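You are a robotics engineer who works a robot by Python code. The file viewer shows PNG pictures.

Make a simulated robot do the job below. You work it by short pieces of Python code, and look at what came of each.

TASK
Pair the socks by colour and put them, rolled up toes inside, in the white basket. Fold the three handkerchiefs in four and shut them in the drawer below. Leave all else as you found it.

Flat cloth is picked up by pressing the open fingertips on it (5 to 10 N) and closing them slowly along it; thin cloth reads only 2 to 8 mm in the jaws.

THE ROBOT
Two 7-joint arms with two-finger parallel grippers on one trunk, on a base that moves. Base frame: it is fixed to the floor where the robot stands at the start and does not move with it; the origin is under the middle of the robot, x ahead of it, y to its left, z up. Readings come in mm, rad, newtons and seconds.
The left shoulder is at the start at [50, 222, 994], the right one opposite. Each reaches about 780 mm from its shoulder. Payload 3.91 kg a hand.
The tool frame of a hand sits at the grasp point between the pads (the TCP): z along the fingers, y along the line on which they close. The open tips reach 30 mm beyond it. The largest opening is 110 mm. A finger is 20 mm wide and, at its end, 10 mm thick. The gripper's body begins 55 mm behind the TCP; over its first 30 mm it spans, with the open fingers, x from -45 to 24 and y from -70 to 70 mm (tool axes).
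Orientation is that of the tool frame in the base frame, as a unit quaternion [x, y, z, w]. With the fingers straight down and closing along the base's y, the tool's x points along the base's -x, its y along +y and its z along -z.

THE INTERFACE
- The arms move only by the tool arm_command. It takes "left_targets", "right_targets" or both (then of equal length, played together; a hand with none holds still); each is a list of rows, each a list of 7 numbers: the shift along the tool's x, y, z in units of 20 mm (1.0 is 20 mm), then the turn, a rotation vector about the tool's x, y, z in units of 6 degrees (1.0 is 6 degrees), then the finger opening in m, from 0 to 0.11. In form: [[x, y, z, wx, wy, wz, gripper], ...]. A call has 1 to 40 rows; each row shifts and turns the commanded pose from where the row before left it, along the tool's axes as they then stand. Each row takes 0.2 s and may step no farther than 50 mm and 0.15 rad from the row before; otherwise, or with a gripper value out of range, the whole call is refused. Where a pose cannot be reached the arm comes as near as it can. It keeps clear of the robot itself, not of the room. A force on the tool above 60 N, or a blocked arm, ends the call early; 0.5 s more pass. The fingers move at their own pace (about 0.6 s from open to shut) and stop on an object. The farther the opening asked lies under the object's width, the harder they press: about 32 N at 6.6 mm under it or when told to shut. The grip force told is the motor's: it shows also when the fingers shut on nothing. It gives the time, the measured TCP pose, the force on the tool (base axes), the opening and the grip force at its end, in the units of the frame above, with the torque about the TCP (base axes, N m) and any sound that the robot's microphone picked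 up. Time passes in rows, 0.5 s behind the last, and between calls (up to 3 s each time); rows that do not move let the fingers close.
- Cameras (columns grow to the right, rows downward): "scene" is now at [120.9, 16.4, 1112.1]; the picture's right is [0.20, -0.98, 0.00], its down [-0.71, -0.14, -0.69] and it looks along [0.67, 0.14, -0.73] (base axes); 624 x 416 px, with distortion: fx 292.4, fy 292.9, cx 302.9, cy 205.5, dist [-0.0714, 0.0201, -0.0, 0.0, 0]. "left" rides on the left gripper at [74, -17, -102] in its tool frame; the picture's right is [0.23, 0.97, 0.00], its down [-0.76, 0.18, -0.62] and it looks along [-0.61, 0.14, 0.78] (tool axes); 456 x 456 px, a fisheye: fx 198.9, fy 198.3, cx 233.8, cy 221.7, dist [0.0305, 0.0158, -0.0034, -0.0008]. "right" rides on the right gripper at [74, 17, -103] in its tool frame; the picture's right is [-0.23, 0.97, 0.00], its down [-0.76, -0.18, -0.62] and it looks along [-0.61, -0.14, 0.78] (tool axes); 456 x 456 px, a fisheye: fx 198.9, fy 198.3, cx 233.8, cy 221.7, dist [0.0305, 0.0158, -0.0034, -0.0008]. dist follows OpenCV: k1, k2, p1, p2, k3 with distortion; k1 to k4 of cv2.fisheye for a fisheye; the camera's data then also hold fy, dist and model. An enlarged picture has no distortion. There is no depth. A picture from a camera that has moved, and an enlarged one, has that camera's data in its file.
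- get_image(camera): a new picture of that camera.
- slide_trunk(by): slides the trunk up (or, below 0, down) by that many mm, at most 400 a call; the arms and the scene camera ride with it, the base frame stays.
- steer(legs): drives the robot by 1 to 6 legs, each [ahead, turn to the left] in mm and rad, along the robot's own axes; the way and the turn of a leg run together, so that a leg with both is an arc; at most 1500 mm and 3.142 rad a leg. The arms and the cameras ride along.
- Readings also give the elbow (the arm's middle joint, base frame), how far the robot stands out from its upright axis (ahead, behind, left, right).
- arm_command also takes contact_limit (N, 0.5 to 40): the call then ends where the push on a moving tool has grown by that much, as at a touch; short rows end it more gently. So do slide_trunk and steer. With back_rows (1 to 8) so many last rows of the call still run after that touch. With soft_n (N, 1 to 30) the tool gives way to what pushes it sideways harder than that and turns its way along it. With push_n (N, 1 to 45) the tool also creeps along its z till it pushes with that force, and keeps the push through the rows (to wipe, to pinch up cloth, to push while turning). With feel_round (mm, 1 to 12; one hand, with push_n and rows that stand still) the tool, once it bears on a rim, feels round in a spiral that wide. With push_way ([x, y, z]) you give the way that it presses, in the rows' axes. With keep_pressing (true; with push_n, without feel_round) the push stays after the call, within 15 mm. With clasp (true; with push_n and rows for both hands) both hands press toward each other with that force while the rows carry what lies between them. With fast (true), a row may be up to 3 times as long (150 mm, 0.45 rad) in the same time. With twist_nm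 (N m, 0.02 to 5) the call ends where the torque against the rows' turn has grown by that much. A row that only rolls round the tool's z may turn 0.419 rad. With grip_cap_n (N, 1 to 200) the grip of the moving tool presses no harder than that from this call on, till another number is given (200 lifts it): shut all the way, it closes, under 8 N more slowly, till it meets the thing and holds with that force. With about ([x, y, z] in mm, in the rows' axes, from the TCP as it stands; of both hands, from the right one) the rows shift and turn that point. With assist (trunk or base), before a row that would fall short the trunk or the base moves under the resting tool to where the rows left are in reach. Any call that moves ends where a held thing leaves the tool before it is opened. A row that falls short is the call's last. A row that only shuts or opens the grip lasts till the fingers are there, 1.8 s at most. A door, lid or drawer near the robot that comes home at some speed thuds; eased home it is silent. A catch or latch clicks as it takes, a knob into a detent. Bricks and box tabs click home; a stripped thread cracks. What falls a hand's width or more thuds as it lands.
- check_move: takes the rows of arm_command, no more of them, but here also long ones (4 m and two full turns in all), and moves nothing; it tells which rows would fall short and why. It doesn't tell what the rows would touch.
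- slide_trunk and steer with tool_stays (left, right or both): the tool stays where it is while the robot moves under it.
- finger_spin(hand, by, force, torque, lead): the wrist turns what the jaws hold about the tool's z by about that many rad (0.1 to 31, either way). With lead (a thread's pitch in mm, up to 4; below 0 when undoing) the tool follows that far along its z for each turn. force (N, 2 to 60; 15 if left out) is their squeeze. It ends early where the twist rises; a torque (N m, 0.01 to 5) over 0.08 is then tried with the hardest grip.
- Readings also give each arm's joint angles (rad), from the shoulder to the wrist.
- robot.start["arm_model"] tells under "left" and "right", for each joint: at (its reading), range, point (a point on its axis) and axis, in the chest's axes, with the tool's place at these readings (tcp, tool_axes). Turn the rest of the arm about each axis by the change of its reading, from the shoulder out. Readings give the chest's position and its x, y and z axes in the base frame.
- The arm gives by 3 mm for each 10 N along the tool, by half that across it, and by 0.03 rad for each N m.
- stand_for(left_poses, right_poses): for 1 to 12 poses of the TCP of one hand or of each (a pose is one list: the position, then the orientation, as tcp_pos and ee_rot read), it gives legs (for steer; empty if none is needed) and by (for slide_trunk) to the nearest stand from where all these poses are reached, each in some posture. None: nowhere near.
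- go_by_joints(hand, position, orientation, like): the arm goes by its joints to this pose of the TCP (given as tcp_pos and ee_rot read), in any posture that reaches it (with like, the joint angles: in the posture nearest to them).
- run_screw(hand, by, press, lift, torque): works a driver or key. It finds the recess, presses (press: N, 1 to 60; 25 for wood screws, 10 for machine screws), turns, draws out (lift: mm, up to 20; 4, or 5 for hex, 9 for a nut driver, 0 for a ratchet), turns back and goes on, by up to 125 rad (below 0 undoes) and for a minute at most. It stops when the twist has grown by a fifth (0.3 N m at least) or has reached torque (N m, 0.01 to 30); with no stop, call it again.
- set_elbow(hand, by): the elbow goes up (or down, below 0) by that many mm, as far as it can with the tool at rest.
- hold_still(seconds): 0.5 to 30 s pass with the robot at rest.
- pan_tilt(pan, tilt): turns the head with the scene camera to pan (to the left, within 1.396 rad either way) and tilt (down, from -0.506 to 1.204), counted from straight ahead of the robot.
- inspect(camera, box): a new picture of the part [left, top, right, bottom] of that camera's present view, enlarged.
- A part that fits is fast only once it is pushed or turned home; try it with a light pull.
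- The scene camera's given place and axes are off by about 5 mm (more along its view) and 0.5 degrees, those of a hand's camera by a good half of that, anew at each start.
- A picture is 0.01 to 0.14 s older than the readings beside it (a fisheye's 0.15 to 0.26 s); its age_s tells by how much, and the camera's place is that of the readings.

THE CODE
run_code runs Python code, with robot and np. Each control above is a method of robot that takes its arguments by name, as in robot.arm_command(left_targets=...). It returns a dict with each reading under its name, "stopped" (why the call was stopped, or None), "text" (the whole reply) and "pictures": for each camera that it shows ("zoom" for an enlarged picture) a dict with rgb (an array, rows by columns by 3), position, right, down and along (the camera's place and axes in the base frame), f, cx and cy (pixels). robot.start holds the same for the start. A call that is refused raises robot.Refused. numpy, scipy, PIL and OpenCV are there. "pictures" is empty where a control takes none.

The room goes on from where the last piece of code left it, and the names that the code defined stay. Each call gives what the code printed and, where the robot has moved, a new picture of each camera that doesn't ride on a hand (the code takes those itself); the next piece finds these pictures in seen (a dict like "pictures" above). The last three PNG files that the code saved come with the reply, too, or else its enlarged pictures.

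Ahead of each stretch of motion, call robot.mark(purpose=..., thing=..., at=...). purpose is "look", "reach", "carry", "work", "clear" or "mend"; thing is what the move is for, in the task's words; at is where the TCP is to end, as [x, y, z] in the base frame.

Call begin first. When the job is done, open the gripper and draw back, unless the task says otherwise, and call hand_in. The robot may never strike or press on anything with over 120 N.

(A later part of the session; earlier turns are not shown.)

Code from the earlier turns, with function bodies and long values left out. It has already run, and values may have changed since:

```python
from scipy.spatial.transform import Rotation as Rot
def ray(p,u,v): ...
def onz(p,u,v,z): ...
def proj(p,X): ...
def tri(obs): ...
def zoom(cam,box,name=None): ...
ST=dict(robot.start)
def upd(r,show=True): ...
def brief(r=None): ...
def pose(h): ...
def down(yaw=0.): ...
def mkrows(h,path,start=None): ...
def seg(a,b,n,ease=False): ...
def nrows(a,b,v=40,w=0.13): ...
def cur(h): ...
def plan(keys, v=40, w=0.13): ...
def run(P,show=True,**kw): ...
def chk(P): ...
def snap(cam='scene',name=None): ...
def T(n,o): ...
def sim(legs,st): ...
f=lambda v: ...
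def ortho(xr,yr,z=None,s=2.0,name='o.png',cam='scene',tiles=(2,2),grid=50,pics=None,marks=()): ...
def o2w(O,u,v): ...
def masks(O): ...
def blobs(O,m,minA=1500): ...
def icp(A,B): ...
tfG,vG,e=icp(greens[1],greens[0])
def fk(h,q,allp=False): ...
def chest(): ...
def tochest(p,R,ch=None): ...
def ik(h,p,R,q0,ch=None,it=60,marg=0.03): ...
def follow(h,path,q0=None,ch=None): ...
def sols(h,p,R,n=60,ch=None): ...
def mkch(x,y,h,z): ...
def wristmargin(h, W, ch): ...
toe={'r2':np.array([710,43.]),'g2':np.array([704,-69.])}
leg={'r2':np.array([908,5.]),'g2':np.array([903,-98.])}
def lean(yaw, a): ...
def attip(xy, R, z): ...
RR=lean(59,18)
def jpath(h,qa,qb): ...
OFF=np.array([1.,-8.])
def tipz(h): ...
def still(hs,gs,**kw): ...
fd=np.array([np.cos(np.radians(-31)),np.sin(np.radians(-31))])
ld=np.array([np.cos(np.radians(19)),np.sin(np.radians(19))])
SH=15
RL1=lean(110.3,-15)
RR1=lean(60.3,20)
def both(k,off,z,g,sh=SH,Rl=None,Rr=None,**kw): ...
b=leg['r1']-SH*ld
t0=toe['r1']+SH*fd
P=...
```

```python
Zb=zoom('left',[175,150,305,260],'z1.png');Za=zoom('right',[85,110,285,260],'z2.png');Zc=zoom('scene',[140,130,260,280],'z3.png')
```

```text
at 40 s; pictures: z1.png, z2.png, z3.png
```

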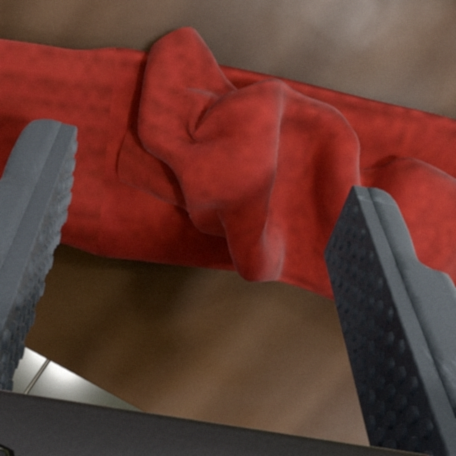

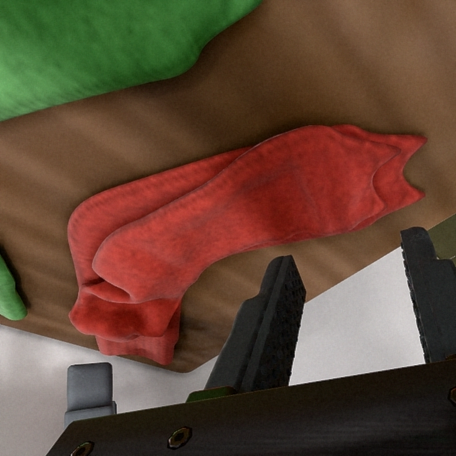

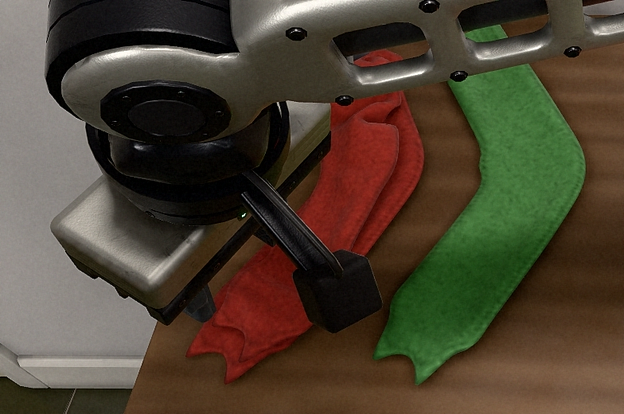

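```python
T('lump right',[(Zb,185,28),(Za,70,320)])
T('ridge left',[(Zb,265,280),(Za,172,305)])
for uv in[(140,110),(150,50),(185,28),(120,170),(205,232),(277,85),(265,280),(355,150)]:
    print(uv,np.round(onz(Zb,*uv,810)),np.round(onz(Zb,*uv,820)))
O=ortho((820,1010),(130,310),z=812,s=4,pics=[snap('left'),Zb],name='o.png',grid=20)
```

```text
lump right [941. 185. 810.] [array([ 1.5, -3. ]), array([1.5, 0.4])]
ridge left [877. 234. 810.] [array([  5.3, -11.6]), array([5.5, 3.3])]
(140, 110) [940. 213. 810.] [941. 211. 820.]
(150, 50) [946. 197. 810.] [946. 196. 820.]
(185, 28) [941. 186. 810.] [941. 186. 820.]
(120, 170) [936. 232. 810.] [937. 229. 820.]
(205, 232) [903. 235. 810.] [905. 232. 820.]
(277, 85) [909. 185. 810.] [911. 185. 820.]
(265, 280) [876. 238. 810.] [880. 236. 820.]
(355, 150) [877. 187. 810.] [881. 187. 820.]
at 40 s; pictures: o.png
```

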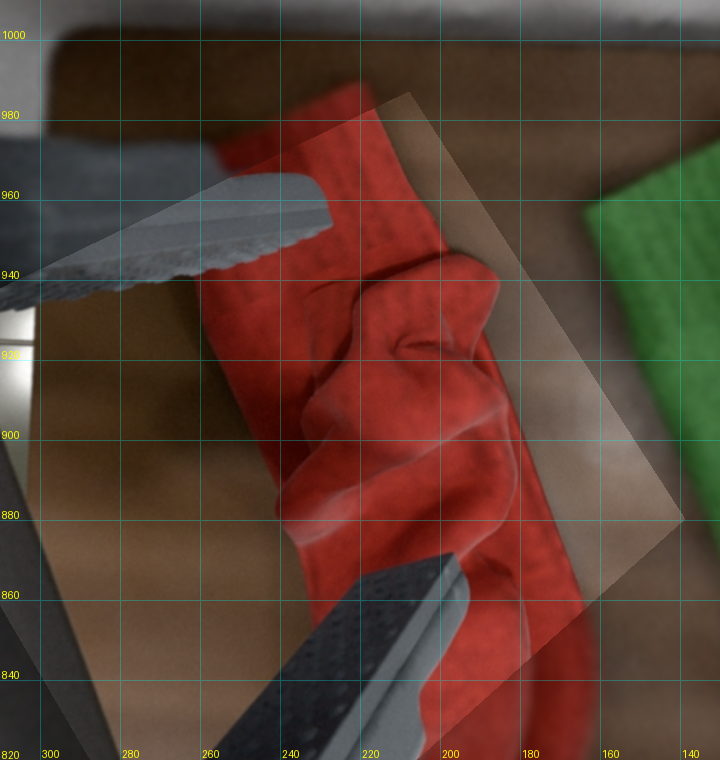

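```python
def pitch(R,dirxy,a):
    # turn so that the fingers point a degrees toward dirxy
    return Rot.from_rotvec(np.array([dirxy[1],-dirxy[0],0])*np.radians(a))*R
def tip(xyz,R): return np.array(xyz,float)-R.apply([0,0,30])
robot.mark(purpose='mend',thing='red sock',at=[931,210,837])
Rm=lean(109,-5);cpt=np.array([931,210.])
P=plan([dict(left=(attip(cpt,Rm,840),Rm,34),right=(attip([712,130],RR,880),RR,44),n=3),dict(left=(attip(cpt,Rm,807),Rm,34),right=(attip([705,20],RR,880),RR,44),n=3)])
run(P)
zoom('left',[160,130,300,250],'z1.png');
```

```text
t 41.6 stop None base [372.4, 61.5, -0.039] chest z 1127.9
  left [931.0, 211.8, 837.7] [0.812, -0.582, 0.037, 0.025] F [-1.1, -0.3, 0.6] open 34.2 grip 0.1 q [1.557, 0.489, -1.913, 1.187, -1.401, 1.166, -0.538]
  right [701.1, 12.1, 910.6] [-0.491, 0.857, 0.078, 0.138] F [-0.3, 2.6, 0.6] open 43.7 grip 0.0 q [1.578, 0.604, -1.723, 2.25, 1.297, -1.187, 0.616]
  > left joints allow a turn about the tool's z of: [2.443, -3.665]
  > right joints allow a turn about the tool's z of: [2.443, -3.665]
at 42 s; pictures: scene, z1.png
```

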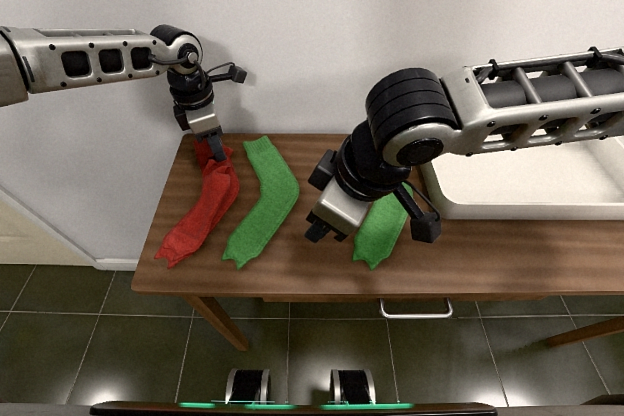

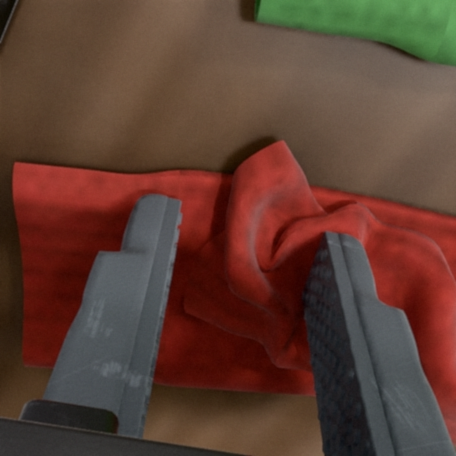

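```python
Rp=pitch(Rm,ld,24)
P=plan([dict(left=(attip(cpt,Rm,807),Rm,0),n=3),dict(left=(attip(cpt,Rm,807),Rm,0),n=1),
        dict(left=(tip([945,214,826],pitch(Rm,ld,14)),pitch(Rm,ld,14),0),n=2),dict(left=(tip([966,226,816],Rp),Rp,0),n=3)])
r=chk(P);run(P)
zoom('left',[150,110,370,290],'z1.png');zoom('scene',[140,120,270,280],'z2.png');
```

```text
CHECK 9 every row is in reach
t 44.2 stop None base [372.4, 61.5, -0.039] chest z 1130.6
  left [953.2, 224.6, 843.0] [0.792, -0.572, 0.153, -0.146] F [-3.0, -0.6, -1.1] open 3.2 grip 8.9 q [1.644, 0.536, -2.075, 1.452, -1.899, 0.948, -0.098]
  right [701.7, 12.6, 910.9] [-0.49, 0.857, 0.078, 0.139] F [-0.3, 2.3, 0.0] open 43.7 grip 0.1 q [1.573, 0.6, -1.724, 2.246, 1.29, -1.187, 0.618]
  > left joints allow a turn about the tool's z of: [2.967, -3.316]
at 45 s; pictures: scene, z1.png, z2.png
```

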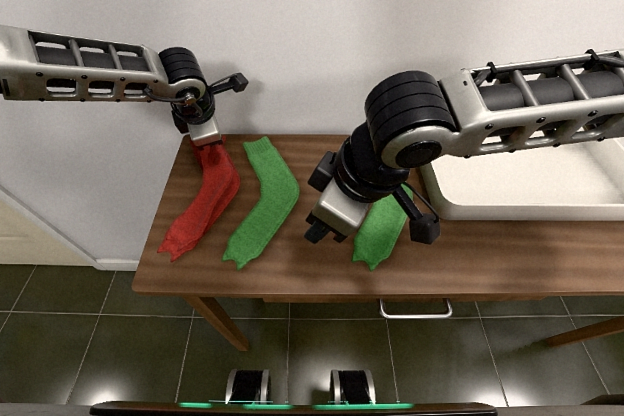

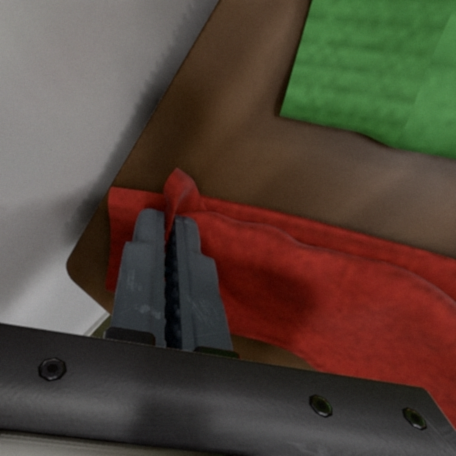

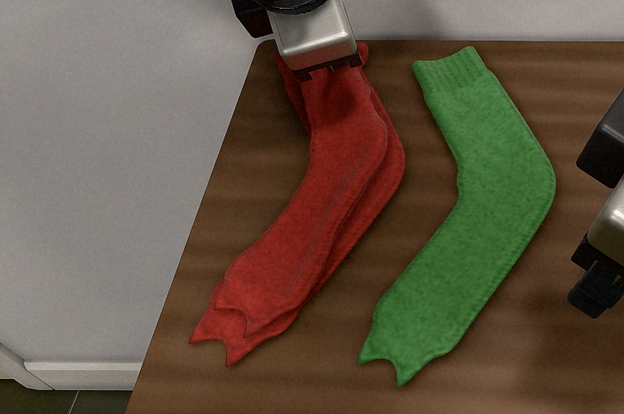

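```python
toe['g2']=np.array([698,-72.]);leg['g2']=np.array([949,-88.])
for d in(toe,leg): d['g1']=tfG(d['g2']-OFF)+OFF
print(toe['g1'],leg['g1'])
RT=lean(59,-14);RC=lean(20,24)
robot.mark(purpose='clear',thing='red sock',at=[930,220,900])
P=plan([dict(left=(tip([964,226,812],Rp),Rp,22),n=2),dict(left=(tip([955,224,850],Rp),Rp,26),n=2)])
run(P,show=False)
robot.mark(purpose='reach',thing='green sock',at=list(map(float,attip(toe['g2'],RT,805))))
P=plan([dict(left=(attip([800,110],lean(85,-10),875),lean(85,-10),32),right=(attip([860,-90],lean(35,22),875),lean(35,22),30)),
        dict(left=(attip(toe['g2']+[5,15],RT,850),RT,32),right=(attip(leg['g2']+[-8,0],RC,850),RC,28)),
        dict(left=(attip(toe['g2'],RT,825),RT,32),right=(attip(leg['g2'],RC,825),RC,28))])
r=chk(P)
if 'every row' in r['text']:
    run(P)
    LB=snap('left');RB=snap('right')
    O=ortho((640,780),(-150,0),z=805,s=4,pics=[LB,zoom('left',[150,80,330,260])],name='z1.png',grid=20,marks=[toe['g2']])
    O=ortho((870,1010),(-160,-10),z=806,s=4,pics=[RB,zoom('right',[150,80,330,260])],name='z2.png',grid=20,marks=[leg['g2']])
```

```text
[708.85740435 137.439329  ] [960.17230508 127.54889575]
CHECK 11 every row is in reach
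t 48.6 stop None base [372.4, 61.5, -0.039] chest z 1125.3
  left [701.0, -65.9, 856.1] [-0.487, 0.865, -0.059, -0.108] F [0.1, 1.4, -0.1] open 32.1 grip 0.1 q [1.569, 0.003, -1.847, 1.607, -1.456, 1.079, -0.513]
  right [937.4, -93.1, 855.3] [-0.167, 0.964, 0.037, 0.205] F [0.7, 1.4, 0.5] open 29.7 grip 0.1 q [1.445, 0.574, -1.702, 1.45, 1.255, -1.0, 0.597]
  > left joints allow a turn about the tool's z of: [2.443, -4.014]
  > right joints allow a turn about the tool's z of: [2.443, -3.665]
at 49 s; pictures: scene, z1.png, z2.png
```

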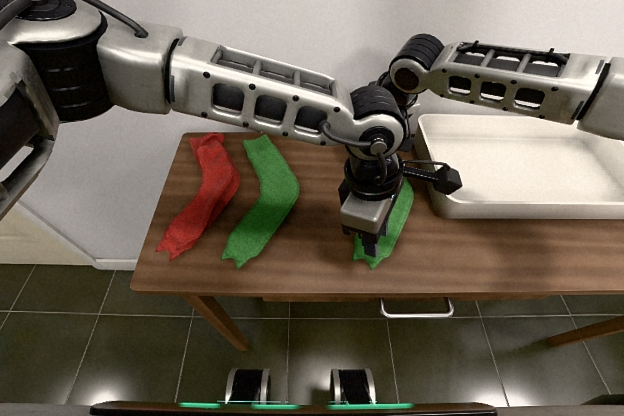

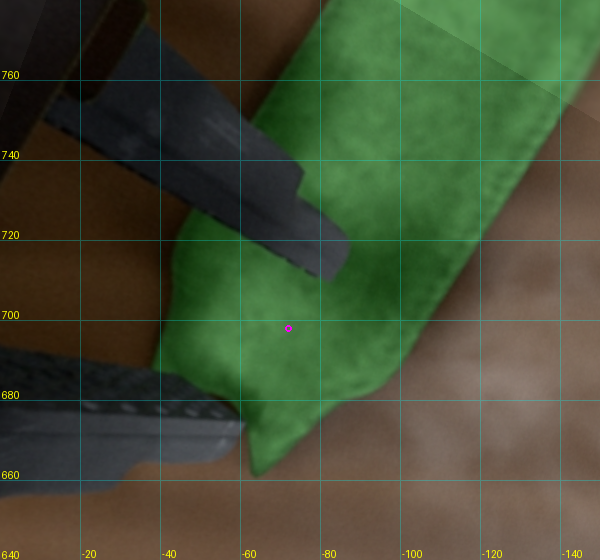

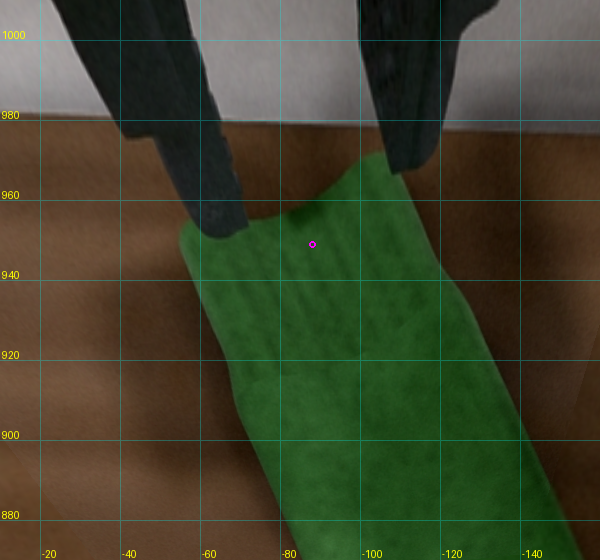

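```python
toe['g2']=toe['g2']+2*fd;toe['g1']=toe['g1']+2*fd
run(plan([dict(left=(attip(toe['g2'],RT,804),RT,32),right=(attip(leg['g2'],RC,804),RC,30),n=2)]),show=False)
robot.mark(purpose='work',thing='green sock',at=ST['left_tcp_pos'])
r=still(['left','right'],[30,30,30,30,24,18,12,6,0],push_n=7)
zoom('right',[150,110,330,270],'z1.png');zoom('left',[150,110,330,270],'z2.png');
```

```text
t 51.8 stop None base [372.4, 61.5, -0.039] chest z 1125.3
  left [703.1, -68.0, 833.2] [-0.489, 0.864, -0.064, -0.105] F [-0.4, -0.6, 6.9] open 2.2 grip 31.9 q [1.525, -0.012, -1.881, 1.574, -1.499, 1.042, -0.517]
  right [939.6, -90.6, 833.1] [-0.172, 0.963, 0.034, 0.205] F [-1.6, 1.8, 6.4] open 3.2 grip 31.8 q [1.401, 0.546, -1.707, 1.403, 1.225, -0.967, 0.585]
  > left joints allow a turn about the tool's z of: [2.443, -3.491]
  > right joints allow a turn about the tool's z of: [2.967, -3.665]
tipz [np.float64(801.9), np.float64(802.0)]
at 52 s; pictures: scene, z1.png, z2.png
```

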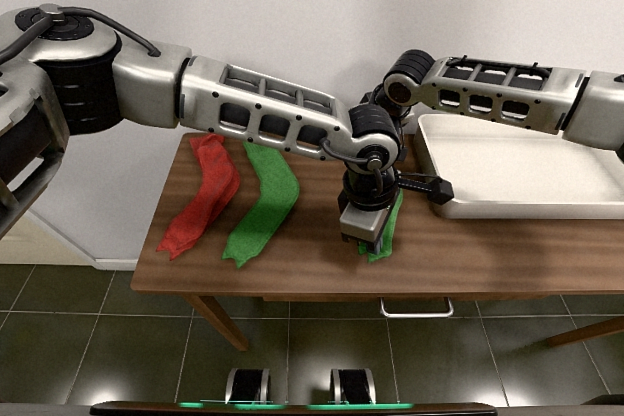

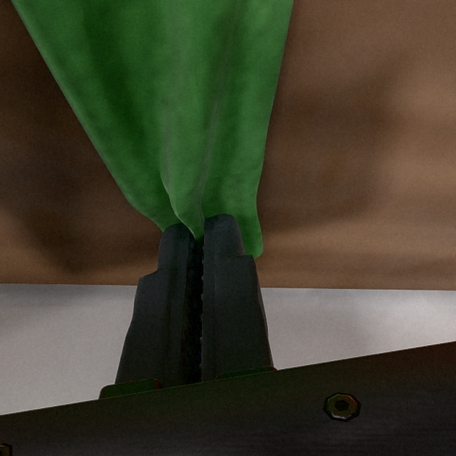

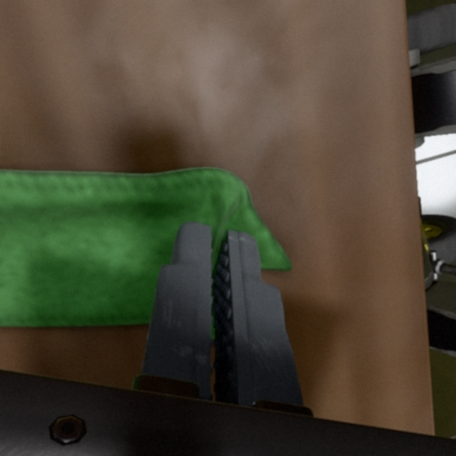

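```python
robot.mark(purpose='carry',thing='green sock',at=list(map(float,attip(toe['g1'],RT,808))))
RT1=lean(60.4,-14);RC1=lean(21.4,24)
def bg(f,z,dy=0,g=0,**kw):
    t=toe['g2']*(1-f)+toe['g1']*f+11*fd+[0,dy];l=leg['g2']*(1-f)+leg['g1']*f+[0,dy]
    return dict(left=(attip(t,RT1,z),RT1,g),right=(attip(l,RC1,z),RC1,g),**kw)
print(chk(plan([bg(.05,825),bg(.4,852),bg(.9,850),bg(1,808)]))['stopped'])
run(plan([bg(.05,825,n=2),bg(.4,852,n=3)]))
snap('left','l.png');snap('right','r.png');
```

```text
CHECK 9 every row is in reach
None
t 53.3 stop None base [372.4, 61.5, -0.039] chest z 1124.8
  left [717.1, 11.2, 880.4] [-0.499, 0.858, -0.059, -0.104] F [-0.6, -0.4, -0.9] open 2.2 grip 32.2 q [1.634, 0.267, -1.836, 1.822, -1.443, 1.107, -0.545]
  right [942.1, -7.8, 879.6] [-0.178, 0.962, 0.039, 0.203] F [-1.3, 1.0, -0.3] open 3.1 grip 31.9 q [1.482, 0.356, -1.676, 1.358, 1.257, -1.084, 0.686]
  > left joints allow a turn about the tool's z of: [2.443, -4.363]
  > right joints allow a turn about the tool's z of: [2.443, -3.665]
at 54 s; pictures: scene, l.png, r.png
```

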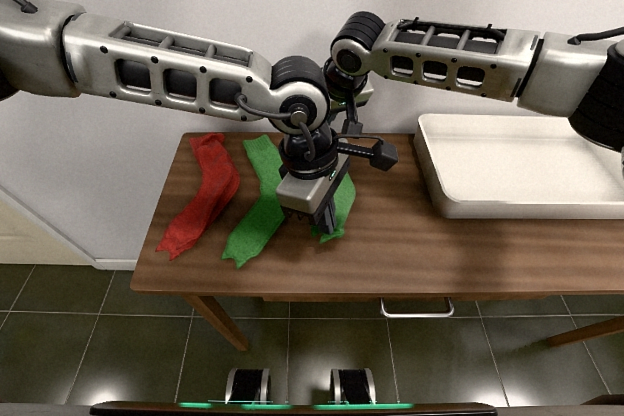

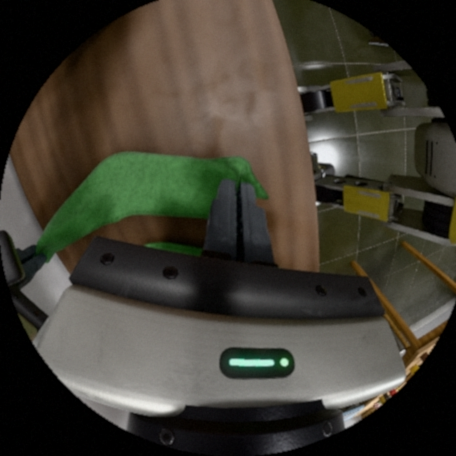

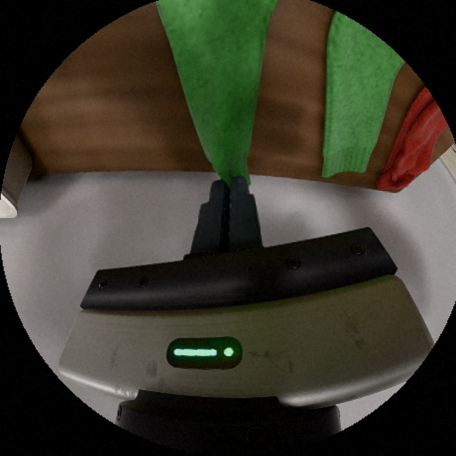

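```python
run(plan([bg(.86,852,n=4),bg(.96,832,n=2),bg(1.0,807,n=2)]),show=False)
robot.mark(purpose='clear',thing='green sock',at=list(map(float,attip(toe['g1'],RT,870))))
t1=toe['g1']+11*fd
P=plan([dict(left=(attip(t1,RT1,805),RT1,9),right=(attip(leg['g1'],RC1,805),RC1,9),n=1),
        dict(left=(attip(t1-11*fd,RT1,804),RT1,30),right=(attip(leg['g1'],RC1,804),RC1,32),n=4),
        dict(left=(attip(t1-11*fd,RT1,804),RT1,30),right=(attip(leg['g1'],RC1,804),RC1,32),n=1),
        dict(left=(attip(t1-11*fd,RT1,850),RT1,32),right=(attip(leg['g1']-10*ld,RC1,850),RC1,32),n=2)])
run(P)
snap('left','l.png');snap('right','r.png');
```

```text
t 57.7 stop None base [372.4, 61.5, -0.039] chest z 1124.0
  left [713.7, 143.1, 881.5] [-0.499, 0.858, -0.065, -0.105] F [-2.0, -0.4, -1.0] open 30.7 grip 0.0 q [1.67, 0.728, -1.894, 2.103, -1.473, 1.119, -0.733]
  right [939.0, 119.3, 880.9] [-0.183, 0.961, 0.039, 0.203] F [-0.3, 1.5, 0.1] open 32.2 grip 0.0 q [1.459, -0.026, -1.644, 1.058, 1.225, -1.136, 0.752]
  > left joints allow a turn about the tool's z of: [2.269, -4.014]
  > right joints allow a turn about the tool's z of: [2.618, -3.665]
at 58 s; pictures: scene, l.png, r.png
```

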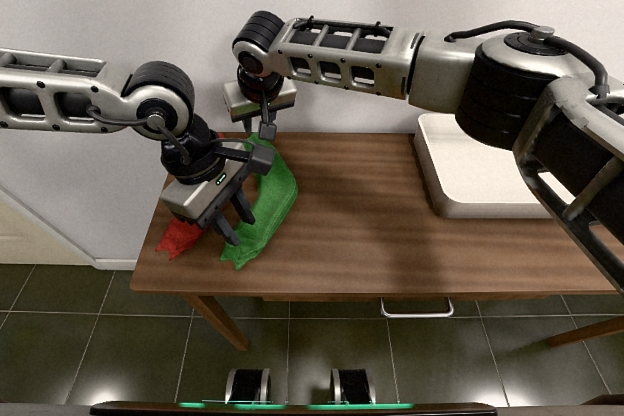

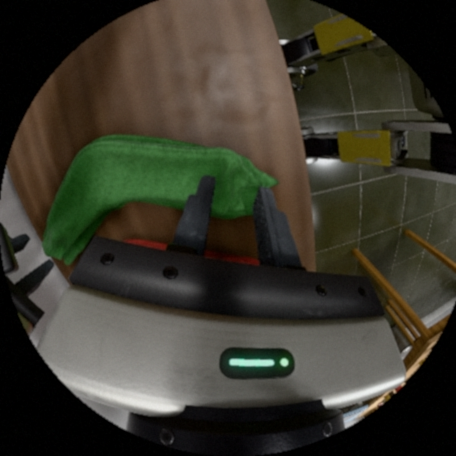

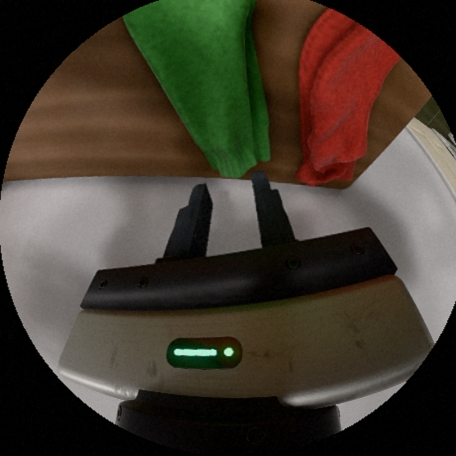

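```python
LB=snap('left');Zb=zoom('left',[150,110,310,250],'z2.png')
O=ortho((650,900),(10,210),z=808,s=3.5,pics=[LB,Zb],name='z1.png',grid=20,marks=[toe['g1']])
zoom('scene',[200,150,320,280],'z3.png');
```

```text
at 58 s; pictures: z2.png, z1.png, z3.png
```

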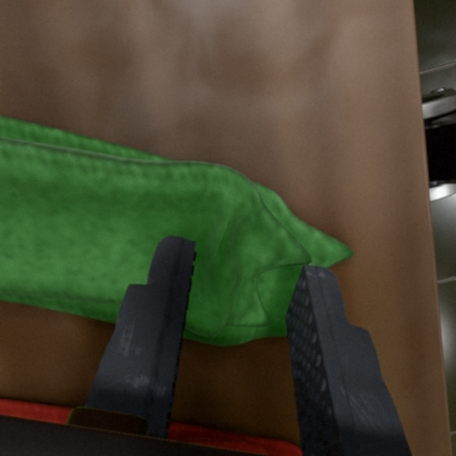

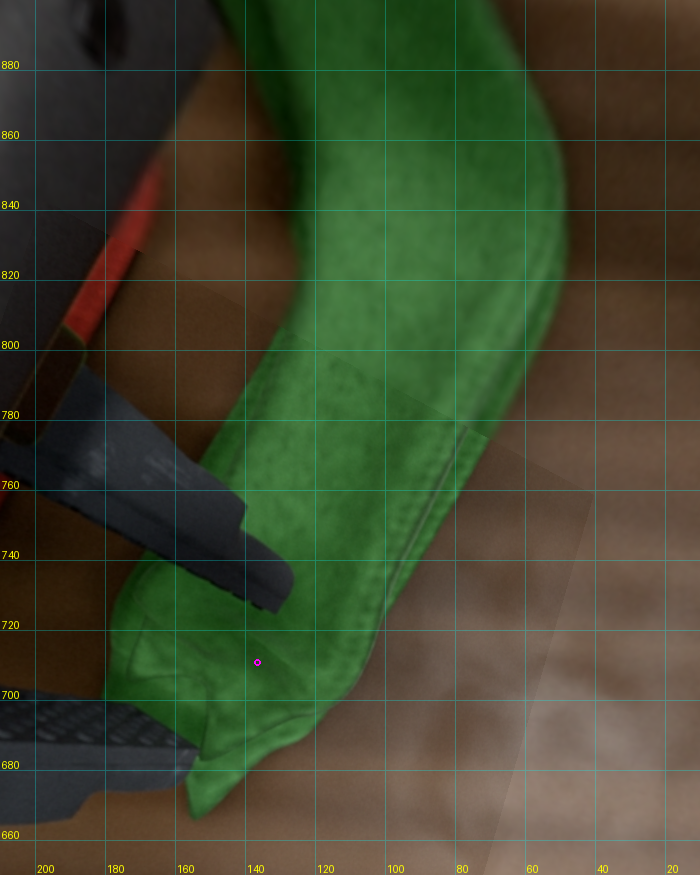

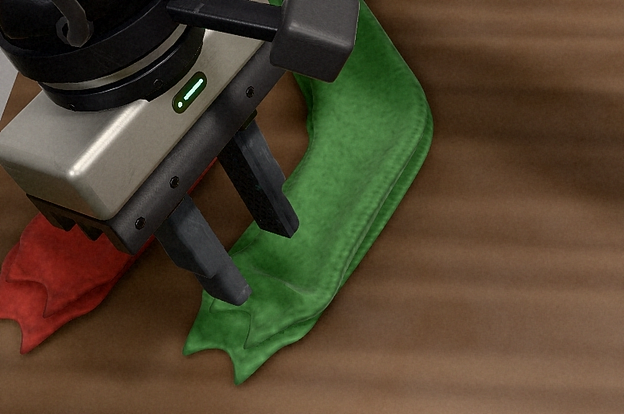

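```python
def U(a): return np.array([np.cos(np.radians(a)),np.sin(np.radians(a))])
def rp(N,a,p,z,pit,g,side=0):
    # pose on a roll line from N along heading a; pit>0: hand leans forward (fingers point back)
    R=pitch(down(a+90),U(a),-pit);xy=np.array(N,float)+p*U(a)+side*U(a+90)
    return (tip([*xy,z],R),R,g)
NG=[685,155];aG=-28.5
RPARK=(np.array([760,-170,950.]),down(45),80)
robot.mark(purpose='reach',thing='green socks',at=list(map(float,rp(NG,aG,21,803,0,44)[0])))
P=plan([dict(left=rp(NG,aG,21,840,0,44),right=(tip([880,0,885],lean(30,15)),lean(30,15),50),n=4),dict(left=rp(NG,aG,21,805,0,44),right=RPARK,n=6)])
run(P,show=False)
robot.mark(purpose='work',thing='green socks',at=list(map(float,rp(NG,aG,80,820,35,0)[0])))
r=still(['left'],[44,44,44,37,30,23,16,8,0],push_n=7,grip_cap_n=14)
zoom('left',[150,110,330,270],'z1.png');
```

```text
t 64.2 stop None base [372.4, 61.5, -0.039] chest z 1124.4
  left [704.5, 144.2, 833.7] [-0.511, 0.859, -0.001, 0.0] F [0.5, 0.0, 7.5] open 5.7 grip 14.3 q [1.656, 0.545, -2.037, 2.115, -1.733, 1.175, -0.44]
  right [759.3, -169.0, 949.0] [-0.381, 0.925, 0.001, 0.002] F [0.3, -0.5, -0.5] open 80.2 grip 0.0 q [1.67, 0.96, -1.641, 2.011, 1.628, -1.553, 0.225]
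  > left joints allow a turn about the tool's z of: [2.443, -3.491]
tipz [np.float64(803.7)]
at 64 s; pictures: scene, z1.png
```

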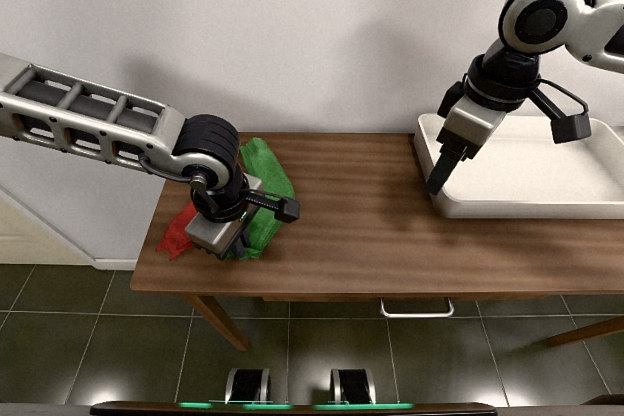

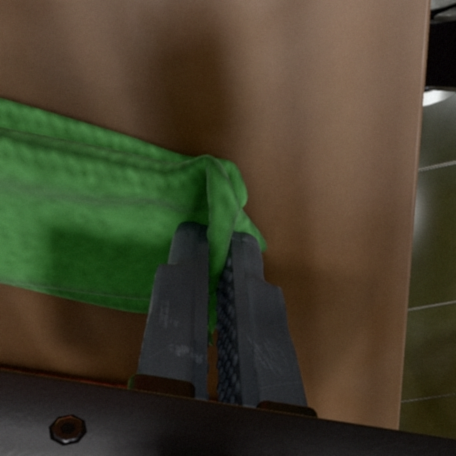

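```python
run(plan([dict(left=rp(NG,aG,24,818,6,0),n=1),dict(left=rp(NG,aG,38,834,16,0),n=2)]))
zoom('left',[150,110,330,270],'z1.png');zoom('scene',[200,170,310,280],'z2.png');snap('right','r.png');
```

```text
t 65.3 stop None base [372.4, 61.5, -0.039] chest z 1124.4
  left [724.4, 133.1, 859.8] [-0.507, 0.85, 0.124, -0.074] F [0.5, -1.1, -0.3] open 5.5 grip 13.1 q [1.66, 0.41, -1.953, 1.815, -1.337, 1.396, -0.698]
  right [759.5, -168.8, 949.2] [-0.381, 0.925, 0.001, 0.002] F [-0.2, -0.6, -0.1] open 80.2 grip 0.0 q [1.672, 0.96, -1.641, 2.011, 1.628, -1.555, 0.225]
  > left joints allow a turn about the tool's z of: [2.269, -4.014]
at 65 s; pictures: scene, z1.png, z2.png, r.png
```

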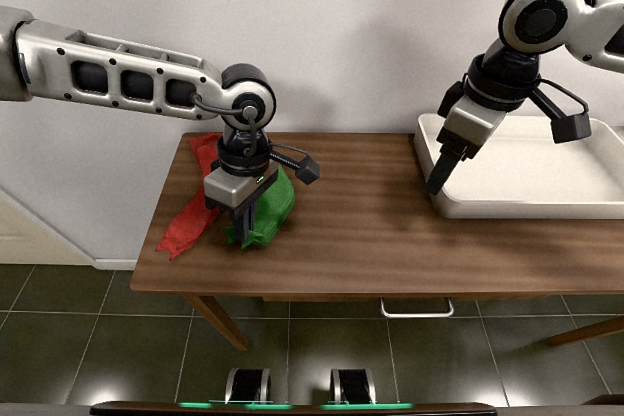

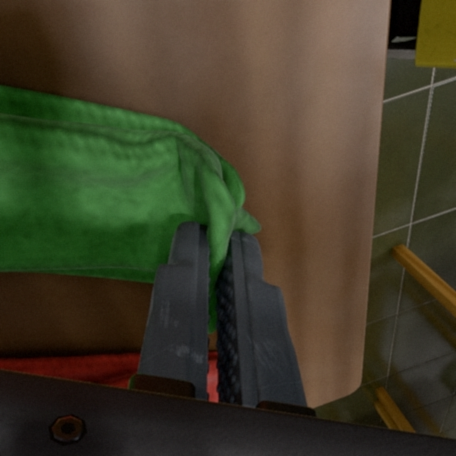

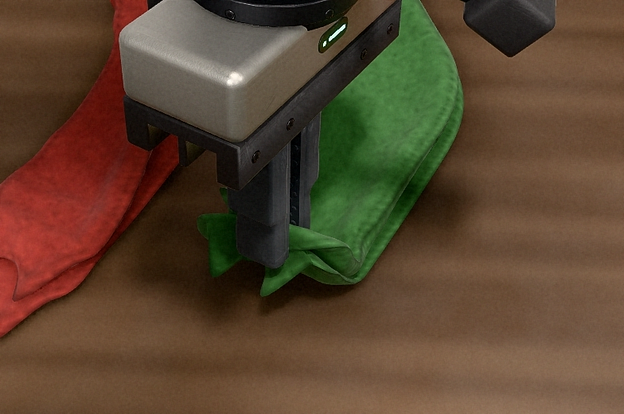

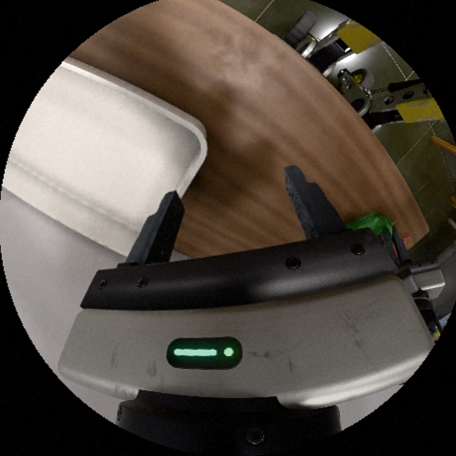

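```python
P=plan([dict(left=rp(NG,aG,62,836,28,0),n=2),dict(left=rp(NG,aG,84,823,40,0),n=2)])
run(P,show=False)
zoom('scene',[200,160,320,270],'z1.png')
P=plan([dict(left=rp(NG,aG,84,823,40,16),n=2),dict(left=rp(NG,aG,102,840,36,18),n=2),dict(left=rp(NG,aG,85,862,18,30),n=3)])
run(P)
Zb=zoom('left',[170,110,350,270],'z2.png');Zs=zoom('scene',[200,160,320,270],'z3.png');
```

```text
t 68.7 stop None base [372.4, 61.5, -0.039] chest z 1124.0
  left [767.3, 110.5, 890.6] [-0.503, 0.85, 0.133, -0.076] F [0.7, -0.9, 0.5] open 30.4 grip 0.2 q [1.707, 0.304, -1.92, 1.592, -1.229, 1.491, -0.826]
  right [759.4, -168.8, 949.0] [-0.381, 0.925, 0.002, 0.001] F [0.0, -0.7, -0.7] open 80.2 grip 0.0 q [1.672, 0.96, -1.641, 2.011, 1.628, -1.555, 0.225]
  > left joints allow a turn about the tool's z of: [2.094, -4.189]
at 69 s; pictures: scene, z1.png, z2.png, z3.png
```

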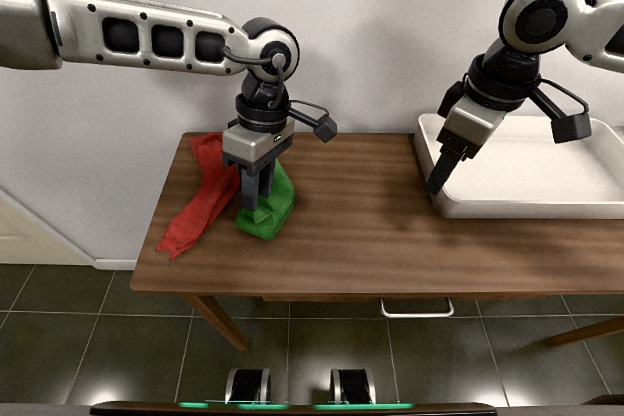

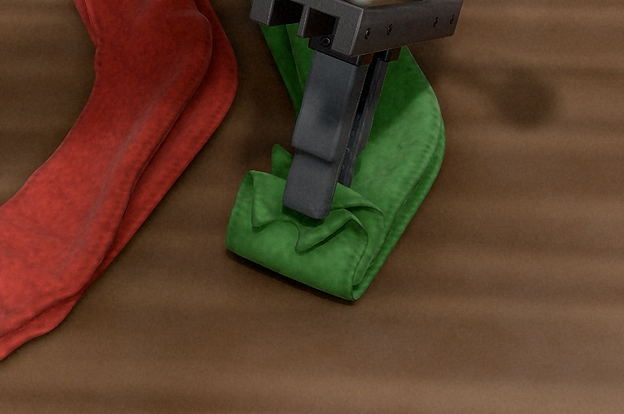

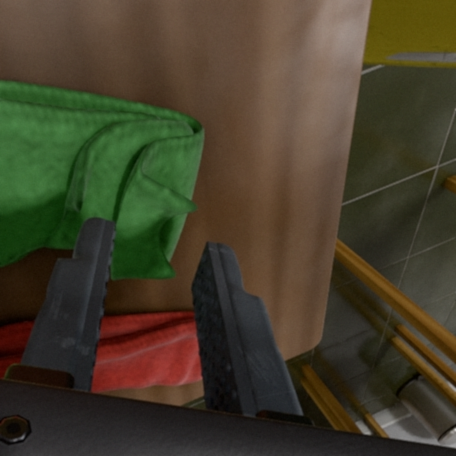

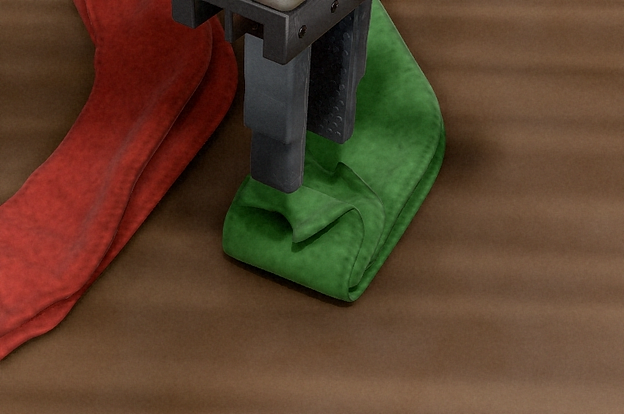

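```python
def topn(N,a,X):
    d=np.array(X[:2])-N;return np.round([d@U(a),d@U(a+90),X[2]],0)
T('fold R bottom',[(Zb,200,130),(Zs,352,298)])
T('tip R',[(Zb,196,207),(Zs,295,241)])
T('front R',[(Zb,105,125),(Zs,384,225)])
LB=snap('left')
O=ortho((690,890),(20,200),z=810,s=4,pics=[LB,Zb],name='z1.png',grid=20,marks=[np.array(NG)+p*U(aG) for p in(40,60,80,100)])
O=ortho((690,990),(20,220),z=810,s=3,tiles=(1,1),name='z2.png',grid=20,marks=[np.array(NG)+p*U(aG) for p in(40,60,80,100)])
```

```text
fold R bottom [719. 101. 814.] [array([ 0.2, -2.9]), array([-2.3, -1.2])]
tip R [734. 122. 837.] [array([-0.1,  0.9]), array([0.7, 0.4])]
front R [756.  87. 812.] [array([-0. , -0.4]), array([-0.2, -0.2])]
at 69 s; pictures: z1.png, z2.png
```

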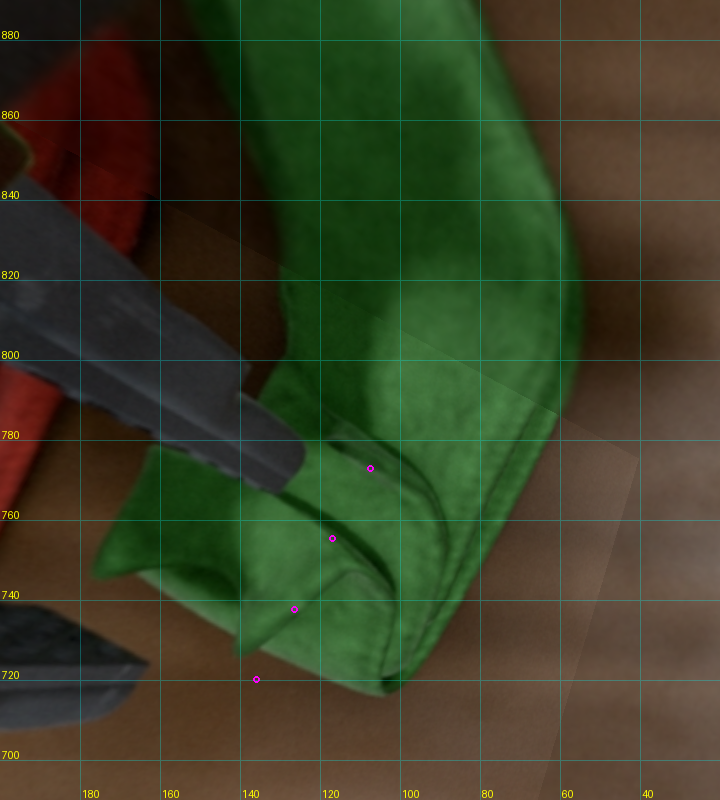

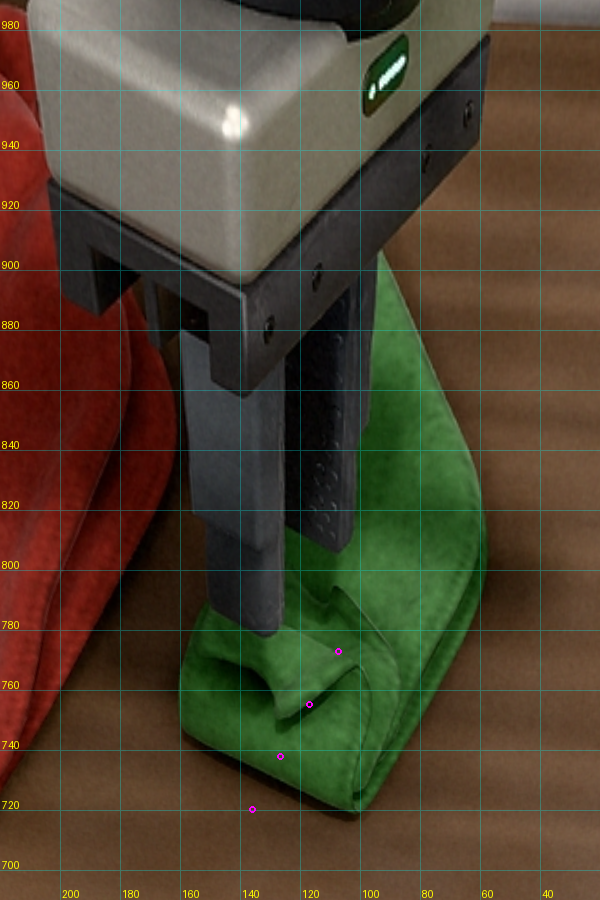

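```python
P=plan([dict(left=rp(NG,aG,36,846,-18,28,2),n=5),dict(left=rp(NG,aG,38,824,-30,28,2),n=2),dict(left=rp(NG,aG,60,816,-30,28,2),n=2),dict(left=rp(NG,aG,61,814,-30,28,2),n=1)])
r=chk(P)
if 'every row' in r['text']:
    run(P)
    Zb=zoom('left',[160,110,340,270],'z2.png');Zs=zoom('scene',[200,160,320,270],'z3.png');
```

```text
CHECK 10 every row is in reach
t 71.0 stop None base [372.4, 61.5, -0.039] chest z 1125.4
  left [726.6, 134.1, 839.7] [-0.495, 0.83, -0.221, 0.13] F [-1.4, 0.3, -1.6] open 27.4 grip 0.0 q [1.602, 0.656, -2.128, 2.339, -2.512, 1.093, -0.028]
  right [759.5, -168.9, 948.9] [-0.381, 0.925, 0.002, 0.001] F [1.0, -0.4, -1.2] open 80.2 grip 0.1 q [1.669, 0.96, -1.642, 2.011, 1.625, -1.552, 0.225]
  > left joints allow a turn about the tool's z of: [3.491, -4.189]
at 71 s; pictures: scene, z2.png, z3.png
```

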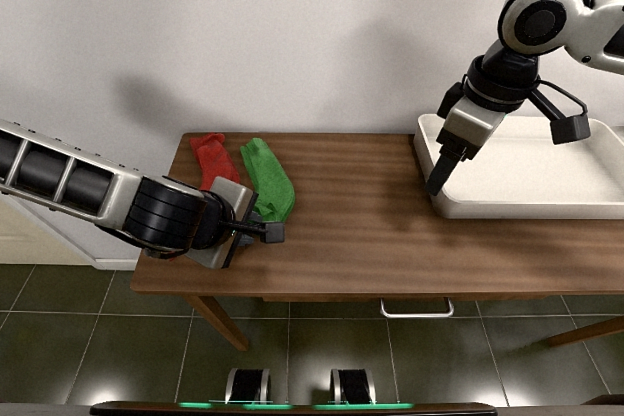

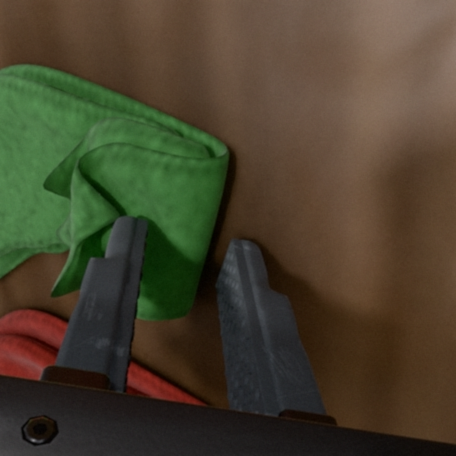

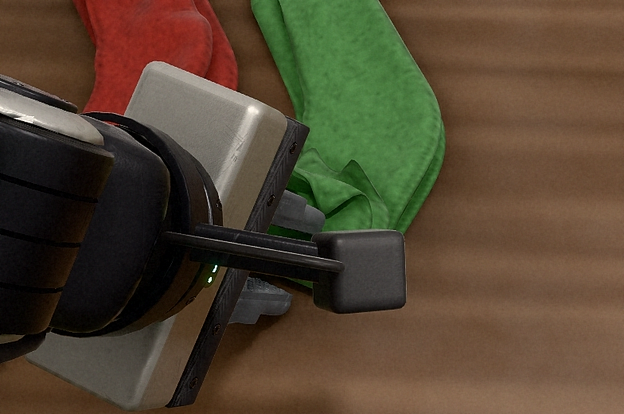

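```python
P=plan([dict(left=rp(NG,aG,66,811,-30,16,2),n=2),dict(left=rp(NG,aG,69,808.5,-30,0,2),n=2),dict(left=rp(NG,aG,69,808.5,-30,0,2),n=2)])
run(P)
zoom('left',[160,110,340,270],'z1.png')
P=plan([dict(left=rp(NG,aG,72,828,-20,0,2),n=2),dict(left=rp(NG,aG,90,846,-2,0,2),n=3)])
run(P)
Zb=zoom('left',[160,110,340,270],'z2.png');Zs=zoom('scene',[200,160,320,270],'z3.png');
```

```text
t 72.7 stop None base [372.4, 61.5, -0.039] chest z 1125.4
  left [733.3, 131.3, 835.4] [-0.494, 0.83, -0.222, 0.133] F [-1.4, 0.7, -1.2] open 5.7 grip 18.2 q [1.59, 0.644, -2.126, 2.309, -2.52, 1.082, -0.035]
  right [759.5, -168.9, 948.9] [-0.381, 0.925, 0.001, 0.002] F [0.8, -0.5, -1.1] open 80.2 grip 0.1 q [1.669, 0.96, -1.642, 2.011, 1.625, -1.552, 0.225]
  > left joints allow a turn about the tool's z of: [3.491, -4.014]
t 74.2 stop None base [372.4, 61.5, -0.039] chest z 1124.3
  left [763.8, 114.1, 875.7] [-0.51, 0.86, -0.015, 0.008] F [-2.6, -1.1, -2.4] open 5.7 grip 12.8 q [1.775, 0.442, -2.004, 1.909, -1.534, 1.166, -0.602]
  right [759.6, -168.7, 949.1] [-0.381, 0.925, 0.001, 0.002] F [0.8, 0.2, -1.4] open 80.2 grip 0.0 q [1.672, 0.96, -1.641, 2.011, 1.628, -1.553, 0.225]
  > left joints allow a turn about the tool's z of: [2.269, -3.84]
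at 74 s; pictures: scene, z1.png, z2.png, z3.png
```

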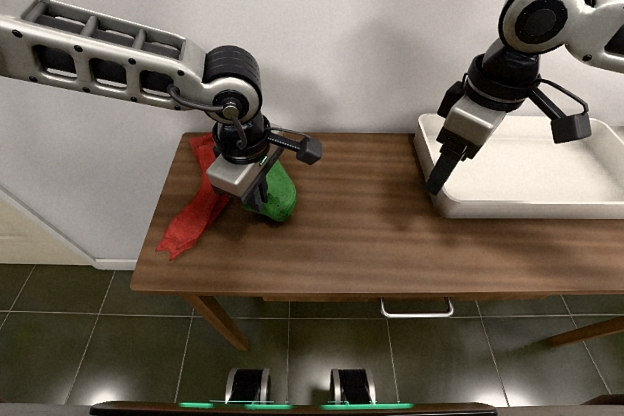

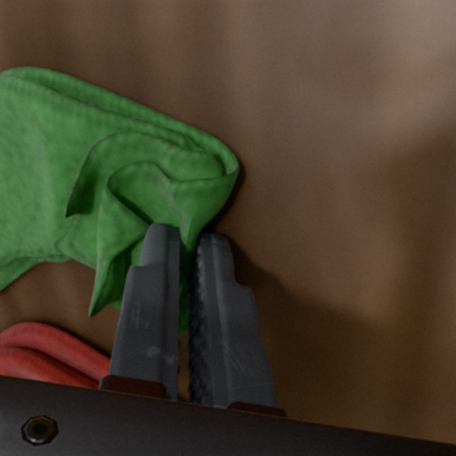

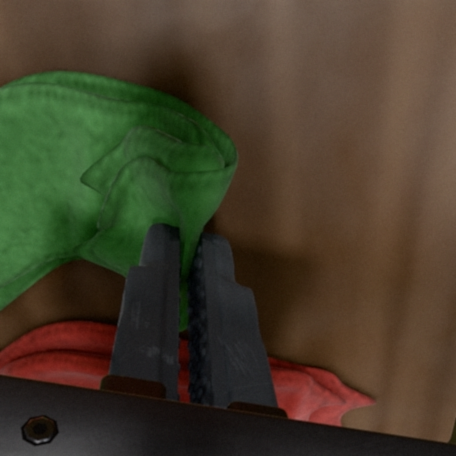

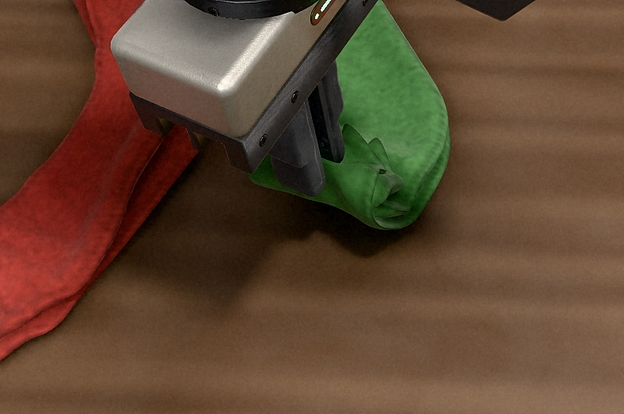

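```python
P=plan([dict(left=rp(NG,aG,108,848,22,0,3),n=4),dict(left=rp(NG,aG,124,837,33,0,4),n=2),dict(left=rp(NG,aG,140,827,33,0,5),n=2)])
r=chk(P);run(P)
Zb=zoom('left',[160,110,340,270],'z2.png');Zs=zoom('scene',[210,150,330,260],'z3.png');
```

```text
CHECK 8 every row is in reach
t 76.2 stop None base [372.4, 61.5, -0.039] chest z 1124.4
  left [824.7, 85.4, 852.6] [-0.492, 0.824, 0.242, -0.144] F [1.5, -1.3, 1.0] open 5.3 grip 11.8 q [1.518, -0.058, -1.984, 0.806, -1.112, 1.775, -1.204]
  right [759.5, -168.8, 949.0] [-0.381, 0.925, 0.001, 0.002] F [0.3, 0.3, -0.1] open 80.2 grip 0.0 q [1.67, 0.96, -1.641, 2.011, 1.628, -1.553, 0.225]
  > left joints allow a turn about the tool's z of: [1.745, -4.363]
at 76 s; pictures: scene, z2.png, z3.png
```

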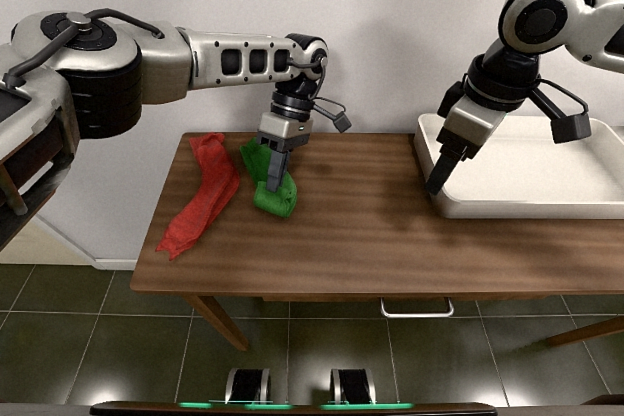

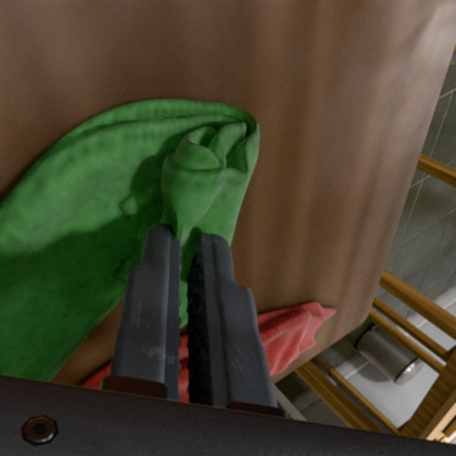

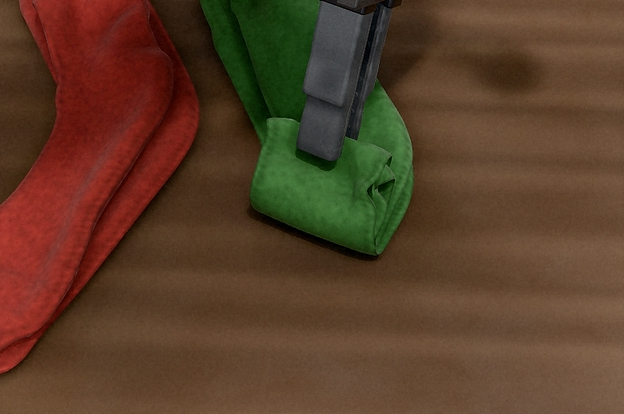

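```python
P=plan([dict(left=rp(NG,aG,143,825,33,18,5),n=2),dict(left=rp(NG,aG,150,845,28,20,5),n=2),dict(left=rp(NG,aG,125,866,5,36,5),n=4)])
run(P)
LB=snap('left');Zb=zoom('left',[160,100,340,260],'z2.png');Zs=zoom('scene',[210,150,330,260],'z3.png');
O=ortho((730,990),(20,200),z=812,s=3.5,pics=[LB,Zb],name='z1.png',grid=20,marks=[np.array(NG)+p*U(aG) for p in(80,100,120,140,160)])
```

```text
t 78.3 stop None base [372.4, 61.5, -0.039] chest z 1124.0
  left [799.6, 98.3, 895.9] [-0.512, 0.858, 0.038, -0.021] F [-0.8, 0.5, -0.7] open 36.3 grip 0.0 q [1.782, 0.321, -1.969, 1.634, -1.319, 1.299, -0.803]
  right [759.7, -169.1, 948.9] [-0.381, 0.925, 0.002, 0.001] F [0.2, 0.7, -1.1] open 80.2 grip 0.1 q [1.672, 0.96, -1.641, 2.011, 1.628, -1.555, 0.225]
  > left joints allow a turn about the tool's z of: [2.094, -4.014]
at 78 s; pictures: scene, z2.png, z3.png, z1.png
```

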